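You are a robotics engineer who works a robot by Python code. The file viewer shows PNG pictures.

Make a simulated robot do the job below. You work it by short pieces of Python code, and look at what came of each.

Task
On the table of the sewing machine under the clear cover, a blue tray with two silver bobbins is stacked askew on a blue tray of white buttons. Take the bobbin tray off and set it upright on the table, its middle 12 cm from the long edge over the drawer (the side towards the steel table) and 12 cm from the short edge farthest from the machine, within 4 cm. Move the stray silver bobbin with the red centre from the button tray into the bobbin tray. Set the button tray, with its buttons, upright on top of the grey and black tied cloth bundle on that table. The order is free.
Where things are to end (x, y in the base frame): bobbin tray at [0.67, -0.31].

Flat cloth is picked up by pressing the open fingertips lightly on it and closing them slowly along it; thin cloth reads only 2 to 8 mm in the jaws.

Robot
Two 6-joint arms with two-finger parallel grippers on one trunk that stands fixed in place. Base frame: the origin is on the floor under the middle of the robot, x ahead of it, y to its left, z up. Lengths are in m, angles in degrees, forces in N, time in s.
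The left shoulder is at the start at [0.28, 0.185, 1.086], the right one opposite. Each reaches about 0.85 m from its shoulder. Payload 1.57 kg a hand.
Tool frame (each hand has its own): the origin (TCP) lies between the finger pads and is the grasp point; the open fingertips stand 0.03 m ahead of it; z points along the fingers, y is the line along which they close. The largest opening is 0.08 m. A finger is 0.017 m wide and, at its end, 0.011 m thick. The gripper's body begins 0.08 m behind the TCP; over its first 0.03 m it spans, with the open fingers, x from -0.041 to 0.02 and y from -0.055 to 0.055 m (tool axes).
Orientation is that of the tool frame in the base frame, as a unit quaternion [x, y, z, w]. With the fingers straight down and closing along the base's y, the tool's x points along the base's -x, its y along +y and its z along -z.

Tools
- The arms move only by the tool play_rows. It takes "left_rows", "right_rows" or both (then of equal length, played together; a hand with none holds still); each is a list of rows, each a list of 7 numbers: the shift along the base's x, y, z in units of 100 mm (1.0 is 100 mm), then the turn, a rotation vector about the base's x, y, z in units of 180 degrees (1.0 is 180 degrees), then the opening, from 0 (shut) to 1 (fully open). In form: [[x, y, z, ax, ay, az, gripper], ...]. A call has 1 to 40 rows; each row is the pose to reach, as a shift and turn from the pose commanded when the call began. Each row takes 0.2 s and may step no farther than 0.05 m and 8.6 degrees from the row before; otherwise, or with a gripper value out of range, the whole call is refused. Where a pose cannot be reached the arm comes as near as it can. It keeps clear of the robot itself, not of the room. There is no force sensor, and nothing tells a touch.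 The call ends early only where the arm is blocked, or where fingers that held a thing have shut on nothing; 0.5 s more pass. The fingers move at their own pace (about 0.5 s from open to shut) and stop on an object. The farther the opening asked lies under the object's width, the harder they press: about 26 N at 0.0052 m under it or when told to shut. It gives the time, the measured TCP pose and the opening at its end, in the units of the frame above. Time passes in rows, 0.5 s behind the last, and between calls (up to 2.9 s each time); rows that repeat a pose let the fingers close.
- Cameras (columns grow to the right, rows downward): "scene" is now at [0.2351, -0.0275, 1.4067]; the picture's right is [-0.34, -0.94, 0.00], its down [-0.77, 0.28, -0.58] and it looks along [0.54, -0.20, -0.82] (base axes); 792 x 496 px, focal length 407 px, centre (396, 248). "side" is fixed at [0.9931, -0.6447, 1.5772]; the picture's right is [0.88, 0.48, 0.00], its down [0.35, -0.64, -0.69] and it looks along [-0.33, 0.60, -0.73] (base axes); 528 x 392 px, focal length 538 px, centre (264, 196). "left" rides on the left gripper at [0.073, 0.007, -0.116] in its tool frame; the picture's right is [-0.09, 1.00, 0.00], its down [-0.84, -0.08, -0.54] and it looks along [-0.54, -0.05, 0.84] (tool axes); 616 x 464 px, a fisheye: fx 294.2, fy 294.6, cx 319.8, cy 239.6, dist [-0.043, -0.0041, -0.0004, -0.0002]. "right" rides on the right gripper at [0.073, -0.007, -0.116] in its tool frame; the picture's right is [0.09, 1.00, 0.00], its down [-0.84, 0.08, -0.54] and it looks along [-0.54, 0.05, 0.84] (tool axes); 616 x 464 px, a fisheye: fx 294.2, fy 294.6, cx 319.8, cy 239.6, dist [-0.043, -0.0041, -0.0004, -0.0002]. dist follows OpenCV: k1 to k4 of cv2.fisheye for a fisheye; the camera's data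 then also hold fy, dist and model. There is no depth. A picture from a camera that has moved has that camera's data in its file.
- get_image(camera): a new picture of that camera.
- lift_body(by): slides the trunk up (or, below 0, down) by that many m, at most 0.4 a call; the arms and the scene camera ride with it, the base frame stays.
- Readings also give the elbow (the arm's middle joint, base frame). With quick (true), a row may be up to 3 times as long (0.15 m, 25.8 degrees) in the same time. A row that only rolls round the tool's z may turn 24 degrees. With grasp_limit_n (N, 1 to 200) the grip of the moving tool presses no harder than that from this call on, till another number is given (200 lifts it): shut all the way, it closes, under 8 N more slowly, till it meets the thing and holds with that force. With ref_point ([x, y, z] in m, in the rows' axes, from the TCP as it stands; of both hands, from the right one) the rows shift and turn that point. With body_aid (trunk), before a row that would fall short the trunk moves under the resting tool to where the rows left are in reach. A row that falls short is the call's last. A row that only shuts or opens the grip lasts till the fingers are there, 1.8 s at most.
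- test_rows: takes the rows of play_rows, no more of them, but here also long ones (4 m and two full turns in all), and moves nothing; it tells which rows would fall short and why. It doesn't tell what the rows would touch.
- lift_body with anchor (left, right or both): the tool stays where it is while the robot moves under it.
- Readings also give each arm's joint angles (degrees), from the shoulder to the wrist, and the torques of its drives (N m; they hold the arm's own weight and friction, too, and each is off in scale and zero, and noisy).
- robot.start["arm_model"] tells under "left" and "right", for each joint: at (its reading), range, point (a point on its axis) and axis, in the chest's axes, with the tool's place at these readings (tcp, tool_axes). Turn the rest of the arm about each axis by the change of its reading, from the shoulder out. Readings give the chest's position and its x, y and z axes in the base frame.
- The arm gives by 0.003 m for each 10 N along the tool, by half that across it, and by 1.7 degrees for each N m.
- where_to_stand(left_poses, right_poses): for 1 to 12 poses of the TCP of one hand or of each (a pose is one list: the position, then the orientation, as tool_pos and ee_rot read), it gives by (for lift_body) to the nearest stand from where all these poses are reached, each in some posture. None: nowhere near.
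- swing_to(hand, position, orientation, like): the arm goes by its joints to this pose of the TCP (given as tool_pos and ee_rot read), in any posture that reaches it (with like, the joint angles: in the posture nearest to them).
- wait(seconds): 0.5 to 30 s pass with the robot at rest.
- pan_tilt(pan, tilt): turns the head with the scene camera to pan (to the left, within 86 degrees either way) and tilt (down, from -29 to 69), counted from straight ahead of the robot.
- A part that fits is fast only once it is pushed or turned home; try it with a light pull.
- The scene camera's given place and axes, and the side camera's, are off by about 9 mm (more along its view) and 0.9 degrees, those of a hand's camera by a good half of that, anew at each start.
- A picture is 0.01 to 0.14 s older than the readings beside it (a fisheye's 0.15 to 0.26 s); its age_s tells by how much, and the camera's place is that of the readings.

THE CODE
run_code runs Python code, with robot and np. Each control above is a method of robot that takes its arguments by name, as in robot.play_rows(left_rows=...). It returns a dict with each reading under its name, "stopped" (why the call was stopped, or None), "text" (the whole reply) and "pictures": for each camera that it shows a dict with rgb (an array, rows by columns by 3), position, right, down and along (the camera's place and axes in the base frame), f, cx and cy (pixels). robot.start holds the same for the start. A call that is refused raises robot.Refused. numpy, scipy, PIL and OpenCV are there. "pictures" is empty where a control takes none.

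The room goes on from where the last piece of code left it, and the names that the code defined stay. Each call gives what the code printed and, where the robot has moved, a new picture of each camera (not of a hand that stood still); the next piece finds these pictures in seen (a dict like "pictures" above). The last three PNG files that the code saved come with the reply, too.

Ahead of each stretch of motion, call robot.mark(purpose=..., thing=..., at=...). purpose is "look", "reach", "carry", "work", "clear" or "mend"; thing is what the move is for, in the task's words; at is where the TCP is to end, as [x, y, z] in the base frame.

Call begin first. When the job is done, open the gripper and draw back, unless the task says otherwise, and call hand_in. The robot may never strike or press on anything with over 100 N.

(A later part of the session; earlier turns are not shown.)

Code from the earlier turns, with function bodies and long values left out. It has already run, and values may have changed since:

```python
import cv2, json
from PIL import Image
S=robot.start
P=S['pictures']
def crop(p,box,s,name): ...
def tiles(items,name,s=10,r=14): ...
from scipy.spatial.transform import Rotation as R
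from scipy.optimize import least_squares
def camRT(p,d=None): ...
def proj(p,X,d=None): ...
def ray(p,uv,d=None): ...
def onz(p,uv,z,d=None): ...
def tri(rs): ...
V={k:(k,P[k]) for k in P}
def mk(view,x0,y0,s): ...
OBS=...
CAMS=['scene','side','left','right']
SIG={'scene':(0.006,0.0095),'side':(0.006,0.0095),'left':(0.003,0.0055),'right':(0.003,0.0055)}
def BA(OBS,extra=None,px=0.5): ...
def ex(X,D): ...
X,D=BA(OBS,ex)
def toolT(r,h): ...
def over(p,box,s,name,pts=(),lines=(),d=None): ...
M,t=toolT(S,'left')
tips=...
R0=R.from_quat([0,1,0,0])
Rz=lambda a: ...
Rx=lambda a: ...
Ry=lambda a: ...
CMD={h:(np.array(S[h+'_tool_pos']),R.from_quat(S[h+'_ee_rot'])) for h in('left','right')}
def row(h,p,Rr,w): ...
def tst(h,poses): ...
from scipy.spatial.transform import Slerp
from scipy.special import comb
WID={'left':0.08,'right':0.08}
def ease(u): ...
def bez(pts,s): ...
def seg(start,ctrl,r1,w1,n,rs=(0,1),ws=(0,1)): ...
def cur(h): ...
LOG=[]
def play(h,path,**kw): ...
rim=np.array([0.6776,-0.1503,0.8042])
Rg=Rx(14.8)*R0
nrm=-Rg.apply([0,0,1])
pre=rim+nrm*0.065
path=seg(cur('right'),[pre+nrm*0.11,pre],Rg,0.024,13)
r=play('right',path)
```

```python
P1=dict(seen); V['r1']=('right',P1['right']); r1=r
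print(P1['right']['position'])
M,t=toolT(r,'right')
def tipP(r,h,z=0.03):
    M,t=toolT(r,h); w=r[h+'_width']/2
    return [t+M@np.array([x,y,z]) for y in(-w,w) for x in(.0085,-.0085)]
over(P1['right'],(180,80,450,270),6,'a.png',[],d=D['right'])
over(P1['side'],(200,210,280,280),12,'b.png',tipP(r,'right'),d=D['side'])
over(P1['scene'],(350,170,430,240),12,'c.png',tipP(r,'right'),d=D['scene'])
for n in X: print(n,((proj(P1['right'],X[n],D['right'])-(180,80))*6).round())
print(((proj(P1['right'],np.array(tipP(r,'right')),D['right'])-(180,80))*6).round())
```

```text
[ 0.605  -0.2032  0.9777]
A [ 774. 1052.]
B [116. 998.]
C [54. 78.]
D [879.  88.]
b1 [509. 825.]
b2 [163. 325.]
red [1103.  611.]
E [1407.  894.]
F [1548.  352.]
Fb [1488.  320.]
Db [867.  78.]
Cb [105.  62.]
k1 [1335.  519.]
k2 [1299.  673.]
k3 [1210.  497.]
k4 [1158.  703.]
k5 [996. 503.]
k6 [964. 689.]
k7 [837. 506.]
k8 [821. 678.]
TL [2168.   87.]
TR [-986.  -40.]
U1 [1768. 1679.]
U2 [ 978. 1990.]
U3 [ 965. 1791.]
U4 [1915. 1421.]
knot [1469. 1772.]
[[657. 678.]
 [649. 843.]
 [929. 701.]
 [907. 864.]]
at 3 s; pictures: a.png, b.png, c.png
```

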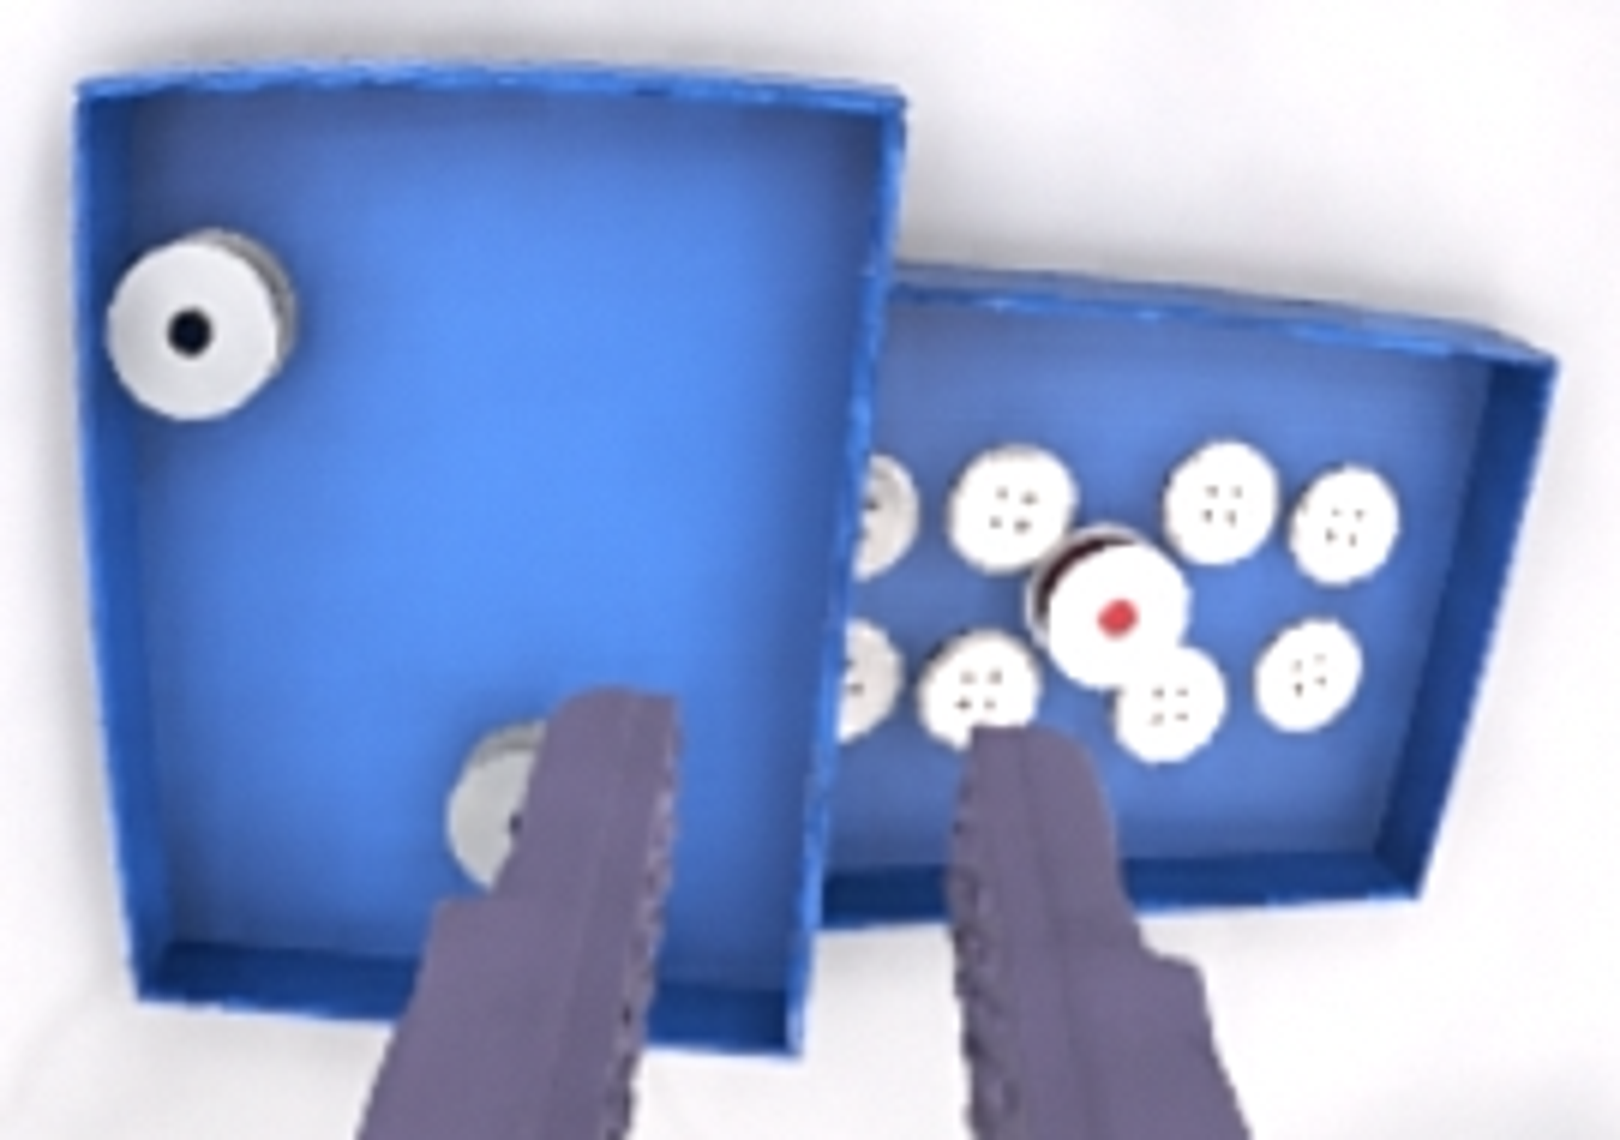

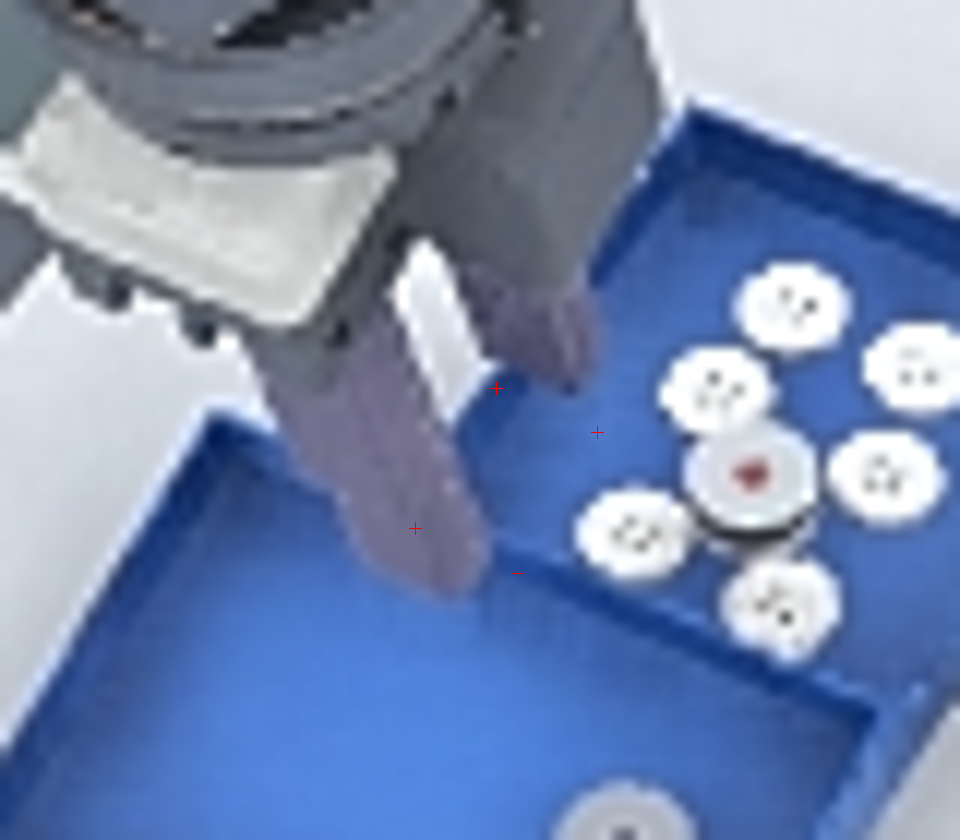

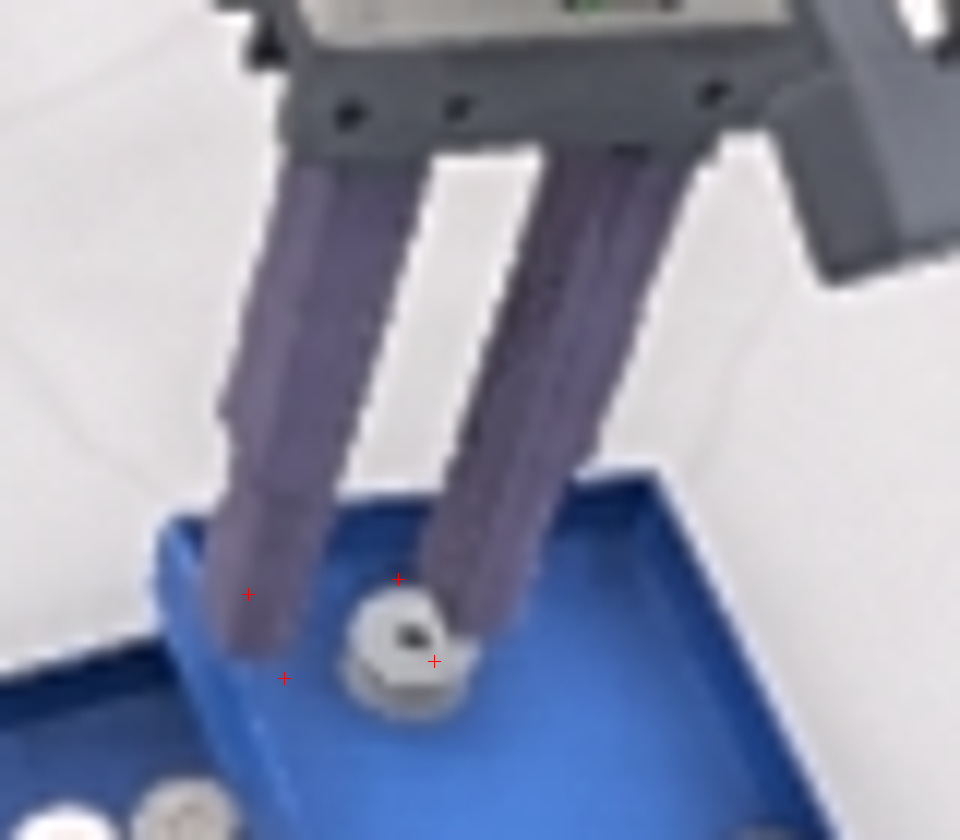

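```python
m=mk('r1',180,80,6)
for n,uv in dict(A=(800,1058),B=(138,1002),C=(77,92),D=(908,105),b2=(189,332),red=(1118,618),E=(1420,897),F=(1558,361),Fb=(1493,327),k1=(1344,525),k2=(1309,675),k3=(1222,503),k4=(1170,705),k5=(1013,509),k6=(980,690)).items(): OBS[n].append(m(*uv))
# camera in tool frame
def toolcam(r,p,h):
    M,t=toolT(r,h); q=dict(p); q['position']=M.T@(p['position']-t)
    for k in('right','down','along'): q[k]=M.T@p[k]
    return q
TC={h:toolcam(S,P[h],h) for h in('left','right')}
print(TC['right']['position'],toolcam(r1,P1['right'],'right')['position'],TC['left']['position'])
f0=lambda u,v:(170+u/5,170+v/5); f1=lambda u,v:(180+u/6,80+v/6)
# hand, width, sx, sy, uv, sigma
TIP=[('right',.0801,1,-1,f0(358,108),.6),('right',.0801,-1,-1,f0(361,235),1.5),('right',.0801,1,1,f0(1110,181),.6),('right',.0801,-1,1,f0(1084,300),1.5),
('right',.0244,1,-1,f1(678,698),.6),('right',.0244,-1,-1,f1(676,842),1.5),('right',.0244,1,1,f1(970,728),.6),('right',.0244,-1,1,f1(945,868),1.5),
('left',.08,1,-1,f0(345,184),.6),('left',.08,-1,-1,f0(373,305),1.5),('left',.08,1,1,f0(1084,117),.6),('left',.08,-1,1,f0(1080,245),1.5)]
def BA2(OBS,extra=None,px=0.4,show=None):
    names=list(OBS); hv=[v for v in V if V[v][0] in('left','right')]
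    X0=np.array([tri([ray(V[v][1],uv,D[V[v][0]]) for v,uv in OBS[n]]) for n in names]); o=26+6*len(hv)
    def un(x):
        Dd={c:x[6*i:6*i+6] for i,c in enumerate(CAMS)}
        DV={v:Dd[V[v][0]]+(x[26+6*hv.index(v):32+6*hv.index(v)] if v in hv else 0) for v in V}
        return Dd,DV,dict(zip(names,x[o:].reshape(-1,3)))
    def res(x):
        Dd,DV,Xx=un(x); a,g=x[24:26]; r=[(a-0.008)/0.001,g/0.001]
        for c in CAMS: r+=list(Dd[c][:3]/SIG[c][0])+list(Dd[c][3:]/SIG[c][1])
        r+=list((x[26:o].reshape(-1,6)/np.array([.0006]*3+[.002]*3)).ravel())
        for h,w,sx,sy,uv,sg in TIP: r+=list((proj(TC[h],np.array([sx*a,sy*(w/2+g),0.03]),Dd[h])-uv)/sg)
        for n in names:
            for v,uv in OBS[n]: r+=list((proj(V[v][1],Xx[n],DV[v])-uv)/px)
        if extra: r+=extra(Xx,Dd)
        return np.array(r)
    x0=np.r_[np.concatenate([D[c] for c in CAMS]),0.008,0,np.zeros(6*len(hv)),X0.ravel()]
    s=least_squares(res,x0,loss='soft_l1',f_scale=2,max_nfev=25)
    Dd,DV,Xx=un(s.x); sd=np.sqrt(np.diag(np.linalg.inv(s.jac.T@s.jac)))[o:].reshape(-1,3); a,g=s.x[24:26]
    for i,n in enumerate(names):
        if show is None or n in show: print(n,Xx[n].round(4),sd[i].round(4),[float(np.linalg.norm(proj(V[v][1],Xx[n],DV[v])-uv).round(1)) for v,uv in OBS[n]])
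    for c in CAMS: print(c,(Dd[c][:3]*1000).round(1),np.degrees(Dd[c][3:]).round(2))
    for v in hv: e=DV[v]-Dd[V[v][0]]; print(' view',v,(camRT(V[v][1])[0]@e[:3]*1000).round(1),np.degrees(e[3:]).round(2))
    print('a,g',a,g,[float(np.linalg.norm(proj(TC[h],np.array([sx*a,sy*(w/2+g),0.03]),Dd[h])-uv).round(1)) for h,w,sx,sy,uv,sg in TIP])
    return Xx,Dd,DV
X,D,DV=BA2(OBS,ex)
M,t=toolT(r1,'right')
for n in ['A','B','C','D','Db','Cb','b1','b2']: print(n,(M.T@(X[n]-t)).round(4))
```

```text
[ 0.07123186 -0.0072     -0.11585777] [ 0.0741698  -0.00543493 -0.11685428] [ 0.07281302  0.00632057 -0.11691302]
A [ 0.7359 -0.1463  0.8002] [0.0012 0.0008 0.0016] [0.4, 0.9, 0.2, 0.3]
B [ 0.7379 -0.2318  0.7755] [0.0012 0.0009 0.0017] [0.2, 0.5, 0.5, 0.3, 0.1]
C [ 0.619  -0.2311  0.7783] [0.001  0.0008 0.0018] [0.3, 0.6, 0.6, 0.1]
D [ 0.6187 -0.1455  0.7993] [0.0009 0.0007 0.0016] [0.1, 0.2, 0.8, 0.3]
b1 [ 0.7091 -0.1788  0.7861] [0.0012 0.0009 0.0017] [0.1, 0.0, 0.0]
b2 [ 0.6482 -0.2187  0.7761] [0.001  0.0008 0.0018] [0.1, 0.1, 0.2, 0.1]
red [ 0.6874 -0.0996  0.7728] [0.0011 0.0008 0.0016] [0.2, 0.1, 0.3, 0.2, 0.1]
E [ 0.732  -0.0396  0.7773] [0.0012 0.001  0.0018] [0.4, 0.3, 0.3, 0.2]
F [ 0.6435 -0.0393  0.7772] [0.0011 0.0013 0.002 ] [0.1, 0.2, 0.0]
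Fb [ 0.643  -0.0403  0.7619] [0.0011 0.0008 0.0017] [0.1, 0.1, 0.3, 0.2]
Db [ 0.6189 -0.143   0.7834] [0.0011 0.0008 0.0017] [0.2, 0.1, 0.1]
Cb [ 0.6184 -0.2276  0.763 ] [0.0012 0.0008 0.0019] [0.2, 0.1, 0.1]
k1 [ 0.6746 -0.0627  0.7666] [0.0011 0.0009 0.0016] [0.0, 0.3, 0.1, 0.1]
k2 [ 0.6987 -0.0632  0.7667] [0.0011 0.0009 0.0016] [0.2, 0.2, 0.5, 0.1]
k3 [ 0.6723 -0.0836  0.7668] [0.001  0.0008 0.0016] [0.1, 0.2, 0.2, 0.2, 0.1]
k4 [ 0.7037 -0.0856  0.7665] [0.0011 0.0009 0.0016] [0.2, 0.2, 0.1]
k5 [ 0.6744 -0.1146  0.7668] [0.001  0.0008 0.0016] [0.1, 0.1, 0.3, 0.4, 0.1]
k6 [ 0.7012 -0.1154  0.7666] [0.0011 0.0008 0.0016] [0.1, 0.2, 0.2, 0.2]
k7 [ 0.6754 -0.1362  0.7668] [0.0012 0.001  0.0017] [0.2, 0.2]
k8 [ 0.6997 -0.1359  0.7668] [0.0013 0.001  0.0017] [0.3, 0.3]
TL [0.5596 0.1294 0.7602] [0.0012 0.0011 0.0019] [0.3, 0.4, 0.6, 0.2]
TR [ 0.5585 -0.4168  0.7602] [0.0013 0.0011 0.0019] [0.6, 0.3, 0.6, 0.5]
U1 [0.9486 0.131  0.8312] [0.0018 0.0015 0.0019] [0.4, 0.3, 0.7]
U2 [ 0.9892 -0.0871  0.8298] [0.0017 0.0014 0.0019] [0.3, 0.4, 0.8]
U3 [ 0.8834 -0.1074  0.8289] [0.0015 0.0012 0.0017] [0.7, 0.6, 0.2]
U4 [0.8408 0.1109 0.8316] [0.0015 0.0012 0.0017] [0.4, 0.1, 0.3]
knot [0.9168 0.0113 0.8387] [0.0016 0.0013 0.0018] [0.5, 0.1, 0.5]
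scene [ 6.6 -0.3 -5. ] [-0.21 -0.34 -0.12]
side [-1.8 -1.5 -5.4] [ 0.18 -0.2   0.09]
left [ 4.1 -2.9  1.8] [-0.01 -0.22  0.08]
right [ 2.3 -3.9  3.5] [-0.02  0.18 -0.25]
 view right [ 0.3  0.5 -0.2] [-0.01  0.05 -0.02]
 view left [-0.2  0.1  0.2] [-0.01 -0.04 -0.02]
 view r1 [ 0.  -0.5 -0.1] [-0.02 -0.05  0.06]
a,g 0.007609509642614915 0.0007815391660611795 [1.1, 0.5, 0.4, 0.5, 0.1, 1.5, 0.9, 0.9, 0.4, 1.3, 0.6, 0.7]
A [-0.0563  0.0045  0.0695]
B [-0.0583 -0.0845  0.0717]
C [ 0.0605 -0.083   0.069 ]
D [0.0608 0.005  0.0704]
Db [0.0607 0.0034 0.0864]
Cb [ 0.0611 -0.0835  0.0847]
b1 [-0.0295 -0.0305  0.0749]
b2 [ 0.0314 -0.0716  0.0743]
at 3 s; pictures: none, as the robot has not moved
```

```python
TC['right']['position']=np.array([0.073,-0.0067,-0.1163]); TC['left']['position']=np.array([0.073,0.0067,-0.1163])
X,D,DV=BA2(OBS,ex,show=['A','B','C','D','Db','Cb','b1','b2','red','k5','TL','TR','Fb','F'])
def tcp_cam(p,h):
    Mc,tc=camRT(p); Mt,tt=camRT(TC[h]); M=Mc@Mt.T; return M,tc-M@tt
M,t=tcp_cam(P1['right'],'right'); print(t)
for n in ['A','B','C','D','Db','Cb','b1','b2']: print(n,(M.T@(X[n]-t)).round(4))
```

```text
A [ 0.7374 -0.1466  0.7999] [0.0012 0.0008 0.0016] [0.4, 0.8, 0.2, 0.3]
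B [ 0.7395 -0.2322  0.7751] [0.0012 0.0008 0.0017] [0.2, 0.5, 0.5, 0.3, 0.1]
C [ 0.6205 -0.2315  0.7778] [0.001  0.0008 0.0018] [0.3, 0.6, 0.6, 0.2]
D [ 0.6202 -0.1459  0.7989] [0.0009 0.0007 0.0016] [0.1, 0.2, 0.8, 0.3]
b1 [ 0.7106 -0.1791  0.7858] [0.0012 0.0009 0.0017] [0.1, 0.0, 0.0]
b2 [ 0.6497 -0.2191  0.7757] [0.001  0.0008 0.0018] [0.1, 0.1, 0.2, 0.1]
red [ 0.6889 -0.0998  0.7724] [0.0011 0.0008 0.0017] [0.2, 0.1, 0.3, 0.2, 0.1]
F [ 0.6448 -0.0395  0.7767] [0.0011 0.0013 0.002 ] [0.1, 0.2, 0.1]
Fb [ 0.6444 -0.0405  0.7614] [0.0011 0.0008 0.0017] [0.1, 0.1, 0.3, 0.2]
Db [ 0.6203 -0.1434  0.783 ] [0.0011 0.0008 0.0017] [0.2, 0.1, 0.1]
Cb [ 0.6199 -0.228   0.7626] [0.0012 0.0008 0.0019] [0.2, 0.1, 0.1]
k5 [ 0.6759 -0.1149  0.7664] [0.001  0.0008 0.0016] [0.1, 0.1, 0.3, 0.3, 0.1]
TL [0.5607 0.1294 0.7596] [0.0011 0.0011 0.0019] [0.3, 0.4, 0.5, 0.2]
TR [ 0.5602 -0.4175  0.7596] [0.0013 0.001  0.0019] [0.5, 0.3, 0.6, 0.5]
scene [ 7.6 -0.4 -4.8] [-0.14 -0.42 -0.14]
side [-1.4 -1.4 -7. ] [ 0.14 -0.16 -0.01]
left [ 3.5 -2.6  1.6] [-0.06 -0.14  0.05]
right [ 1.6 -2.7  4.4] [-0.03  0.2  -0.29]
 view right [ 0.2  0.5 -0.2] [-0.01  0.05 -0.03]
 view left [-0.   0.1  0.2] [-0.02 -0.02 -0.03]
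 view r1 [-0.1 -0.5 -0.1] [-0.01 -0.03  0.06]
a,g 0.007624606258715762 0.0008094290598967209 [1.0, 0.5, 0.3, 0.6, 0.1, 1.6, 0.8, 0.9, 0.3, 1.2, 0.5, 0.6]
[ 0.67803859 -0.16671455  0.86708864]
A [-0.0594  0.0021  0.0701]
B [-0.0613 -0.087   0.072 ]
C [ 0.0577 -0.0855  0.0696]
D [0.0579 0.0027 0.0712]
Db [0.0578 0.001  0.0872]
Cb [ 0.0583 -0.086   0.0853]
b1 [-0.0325 -0.0329  0.0754]
b2 [ 0.0284 -0.0741  0.0749]
at 3 s; pictures: none, as the robot has not moved
```

```python
g=CMD['right'][0]+Rg.apply([0,0.0013,0.0515])
robot.mark(purpose='reach',thing='bobbin tray',at=list(g))
path=seg(cur('right'),[g],Rg,0.016,6)
path.append((g,Rg,0.0))
r=play('right',path)
p=robot.get_image(camera='right')['pictures']['right']; P2=p
print(tcp_cam(p,'right')[1])
crop(p,(130,60,490,330),4,'a.png')
```

```text
stopped None t 5.1 cmd [ 0.6776 -0.1525  0.8176] pos [0.6781, -0.1534, 0.8174] rot err [-0.1  -0.13  0.1 ] w 0.0008
q [3.7, 45.2, 0.0, 113.0, 34.2, 26.8, -35.1] tau [-0.34, -13.27, 0.12, -3.04, 0.02, 0.15, 0.04] chest [0.2797, -0.0002, 1.0856]
[ 0.67999726 -0.15397688  0.81773674]
at 5 s; pictures: scene, right, side, a.png
```

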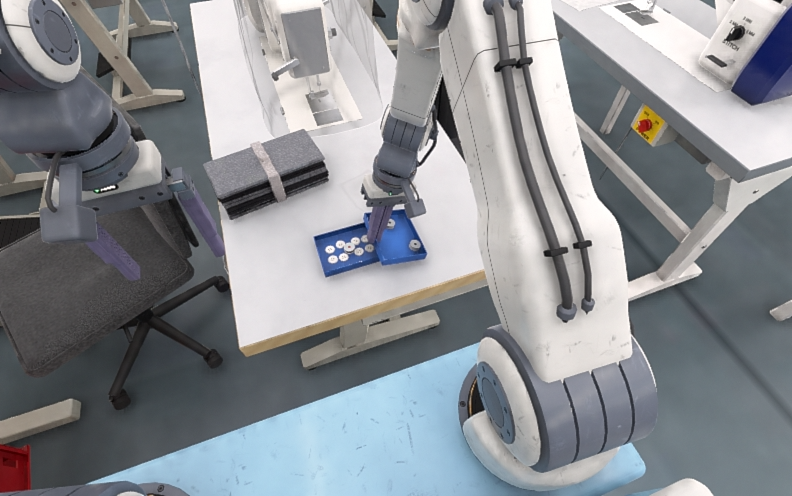

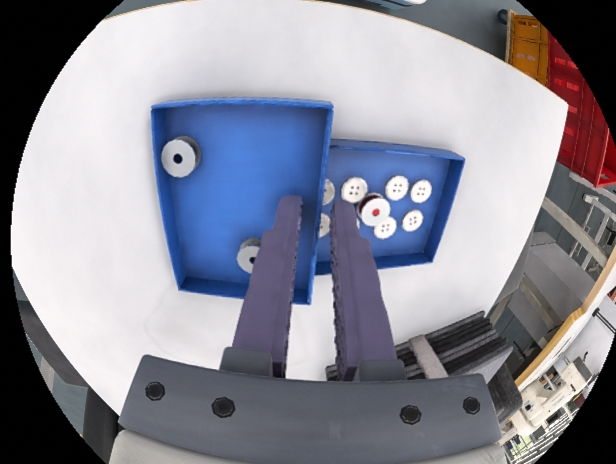

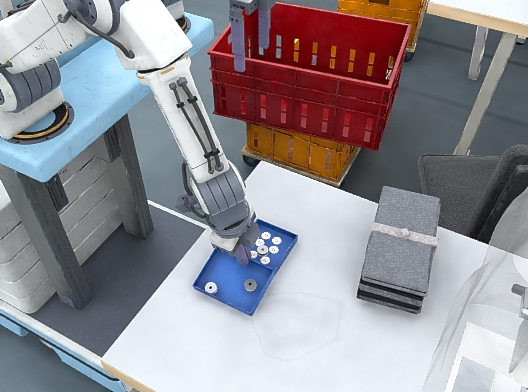

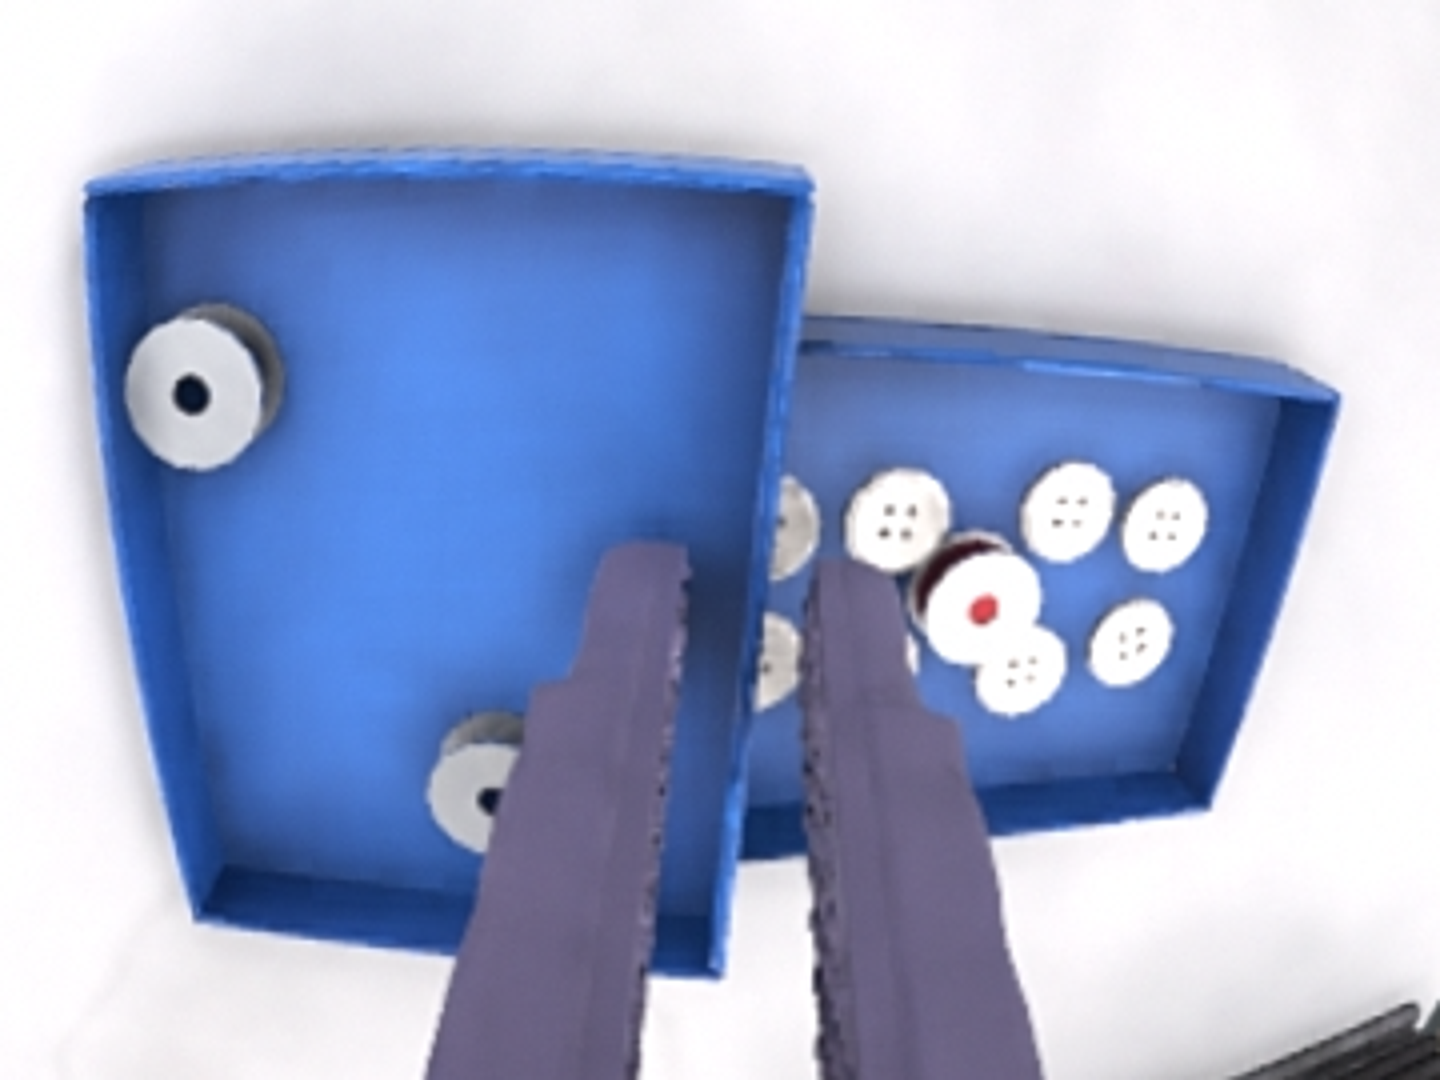

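```python
print([(k,seen[k]['age_s']) for k in seen])
crop(seen['scene'],(300,190,440,290),8,'a.png')
crop(seen['side'],(180,205,310,325),8,'b.png')
q=robot.get_image(camera='right'); print(q['text'])
crop(q['pictures']['right'],(130,60,490,330),3,'c.png')
```

```text
[('scene', 0.024), ('right', 0.237), ('left', 0.207), ('side', 0.081)]
taken
at 5 s; pictures: a.png, b.png, c.png
```

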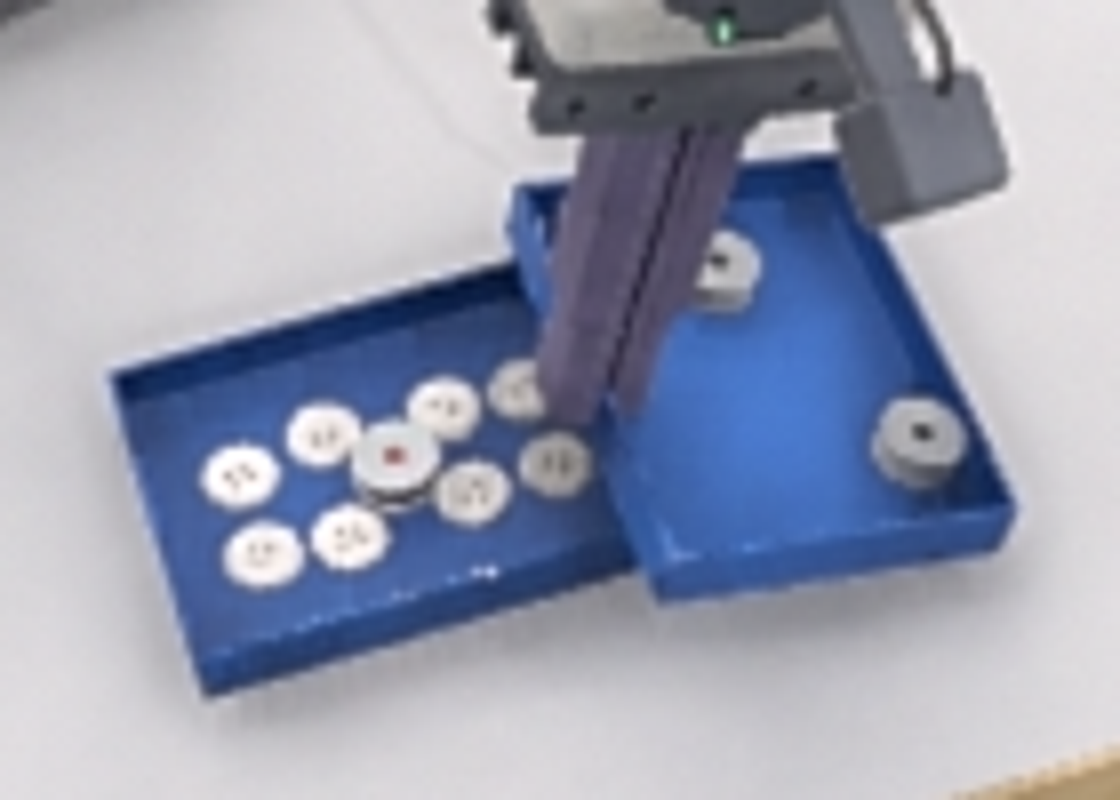

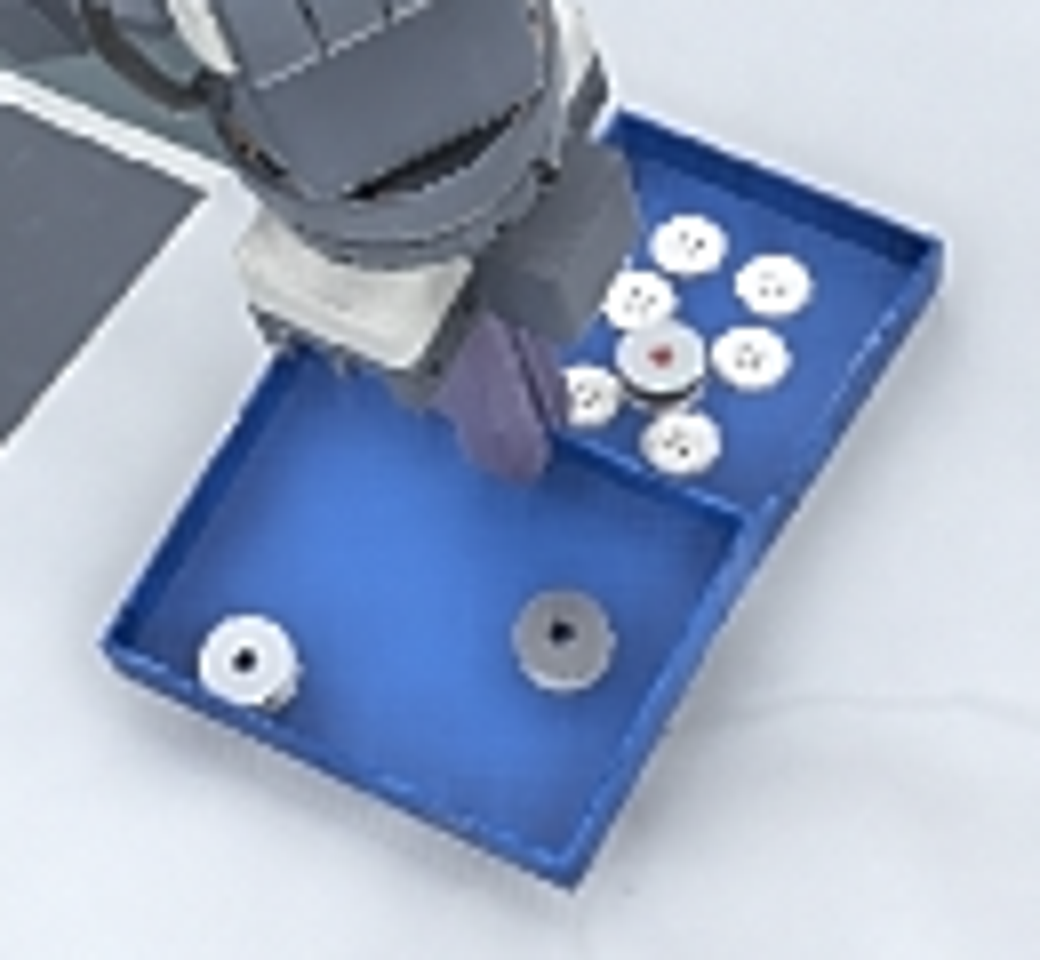

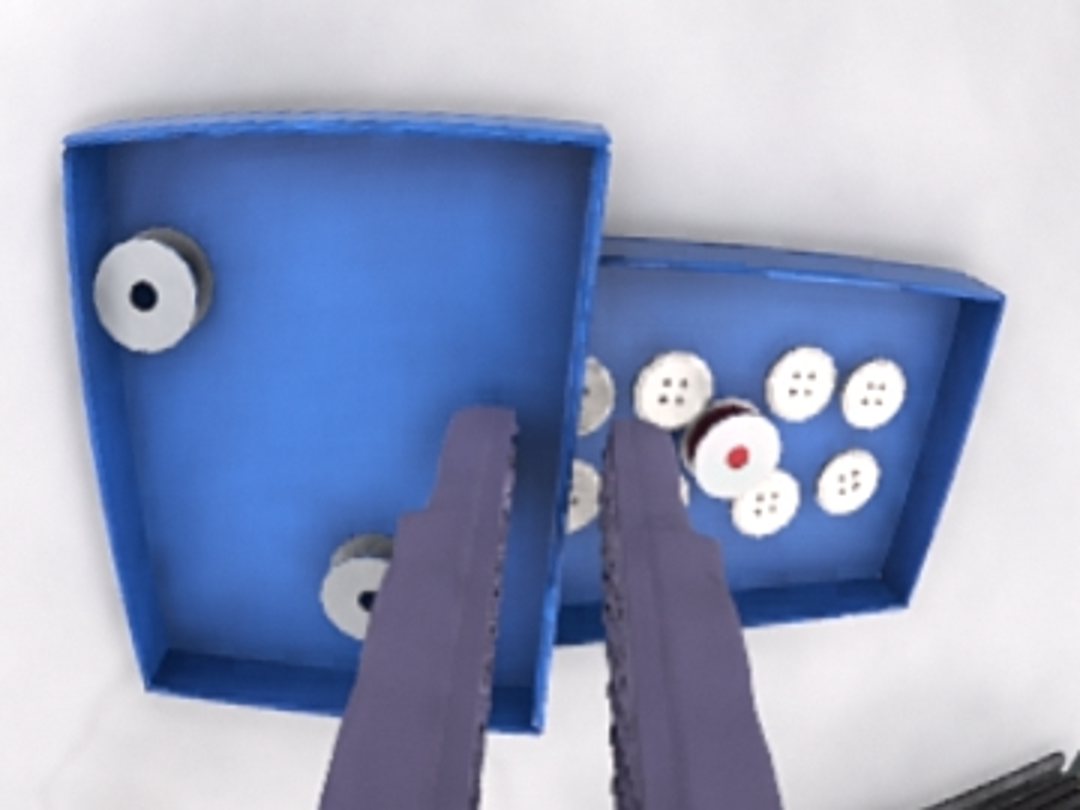

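```python
place=np.array([0.671,-0.2635,0.7955])
robot.mark(purpose='carry',thing='bobbin tray',at=list(place))
p0=CMD['right'][0]; e=place+[0,0,0.014]
path=seg(cur('right'),[p0+[0,-0.003,0.05],e+[0,0,0.055],e],R0,0.0,14,rs=(0.05,0.65))
r=play('right',path)
p=robot.get_image(camera='right')['pictures']['right']; P3=p; r3=r
print(tcp_cam(p,'right')[1])
crop(p,(130,60,530,330),4,'a.png')
```

```text
stopped None t 8.5 cmd [ 0.671  -0.2635  0.8095] pos [0.6722, -0.2654, 0.8082] rot err [ 0.   -0.23  0.  ] w 0.0007
q [11.6, 45.2, 0.0, 113.0, 0.2, 21.5, -11.8] tau [-0.02, -13.17, 0.16, -3.08, -0.02, 0.03, 0.03] chest [0.2797, -0.0002, 1.0856]
[ 0.67103269 -0.2649313   0.80896735]
at 9 s; pictures: scene, right, side, a.png
```

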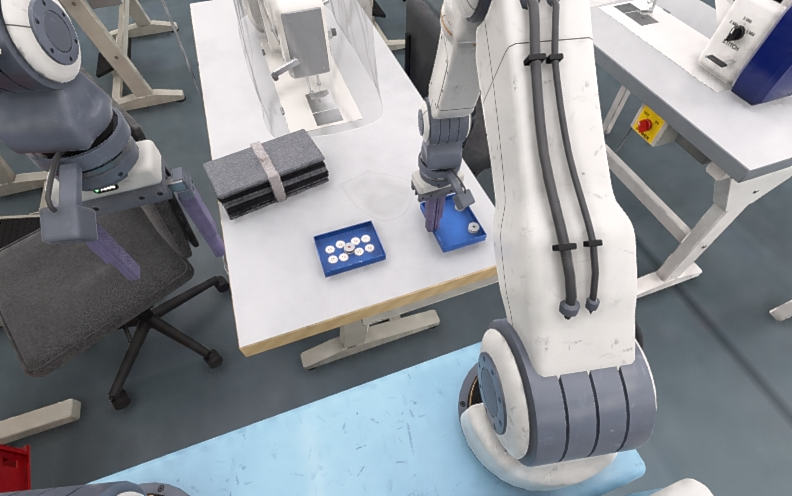

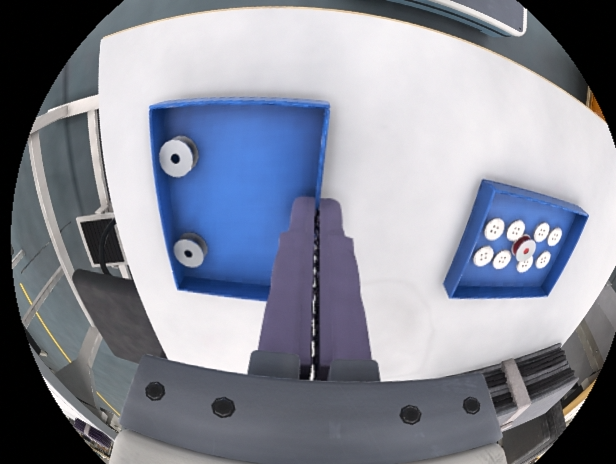

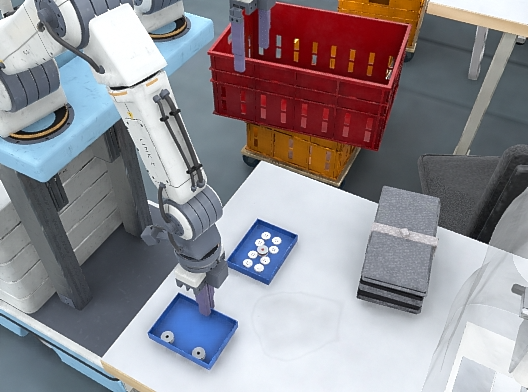

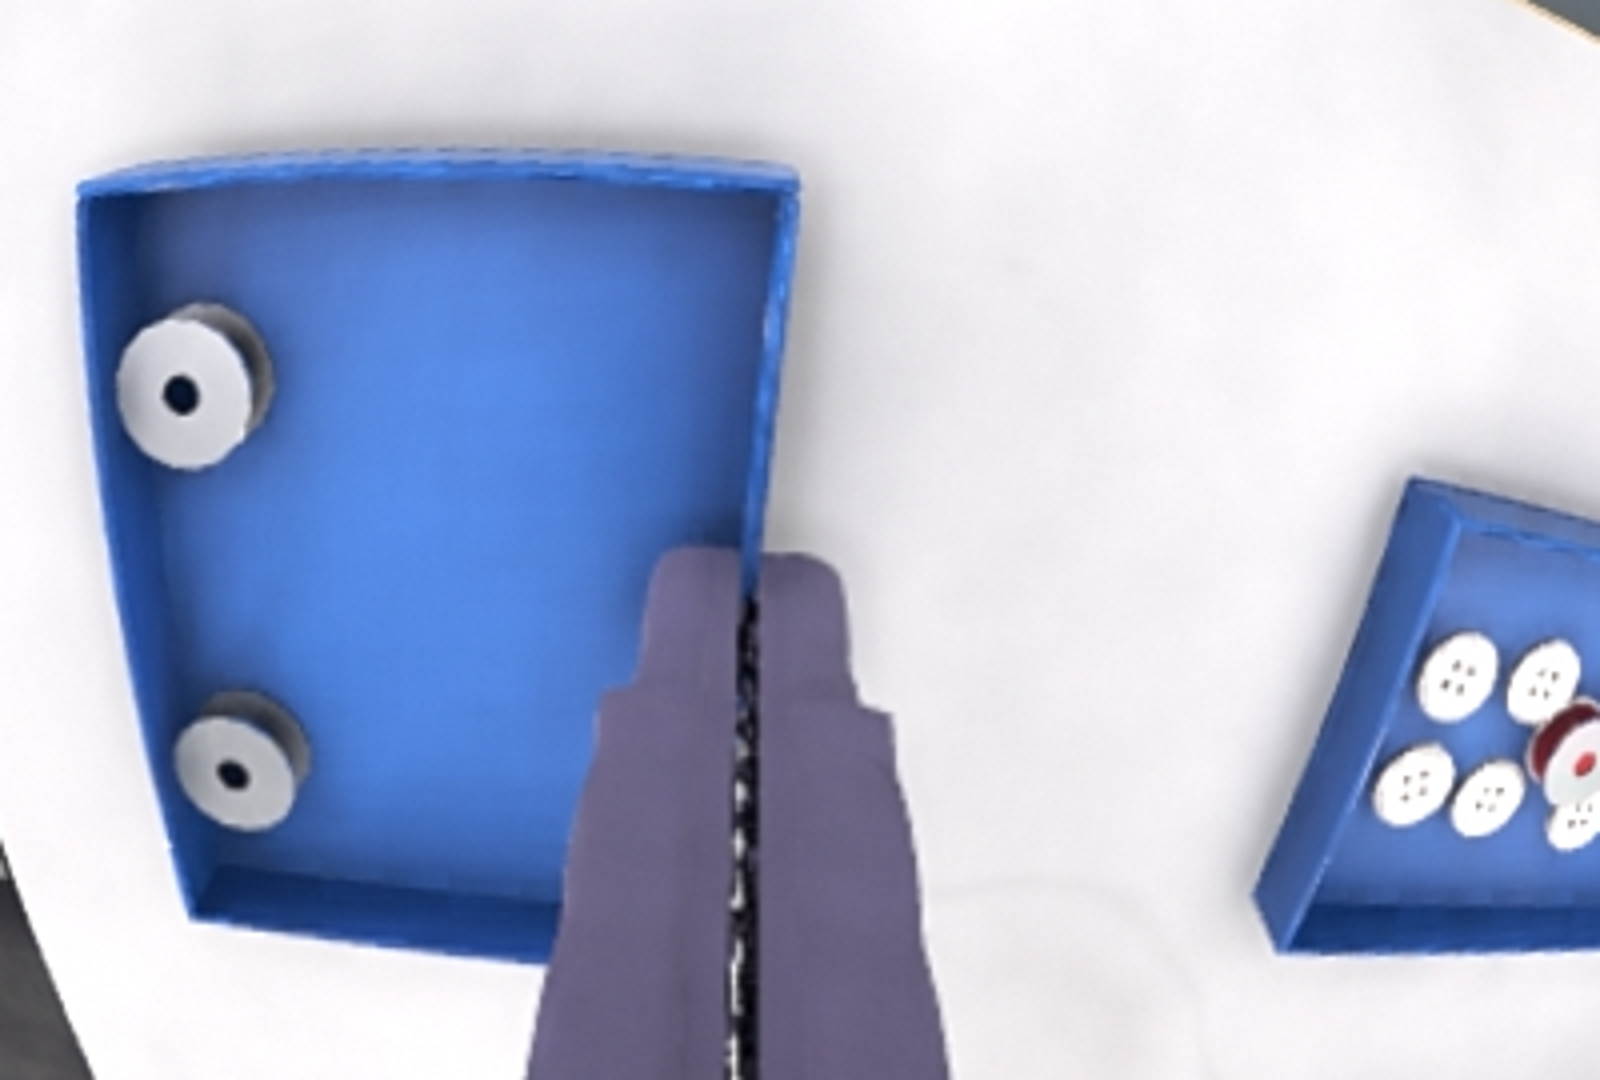

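```python
crop(P3,(435,170,600,305),8,'a.png')
crop(seen['scene'],(300,200,400,290),10,'b.png')
crop(seen['side'],(215,205,310,295),10,'c.png')
```

```text
at 9 s; pictures: a.png, b.png, c.png
```

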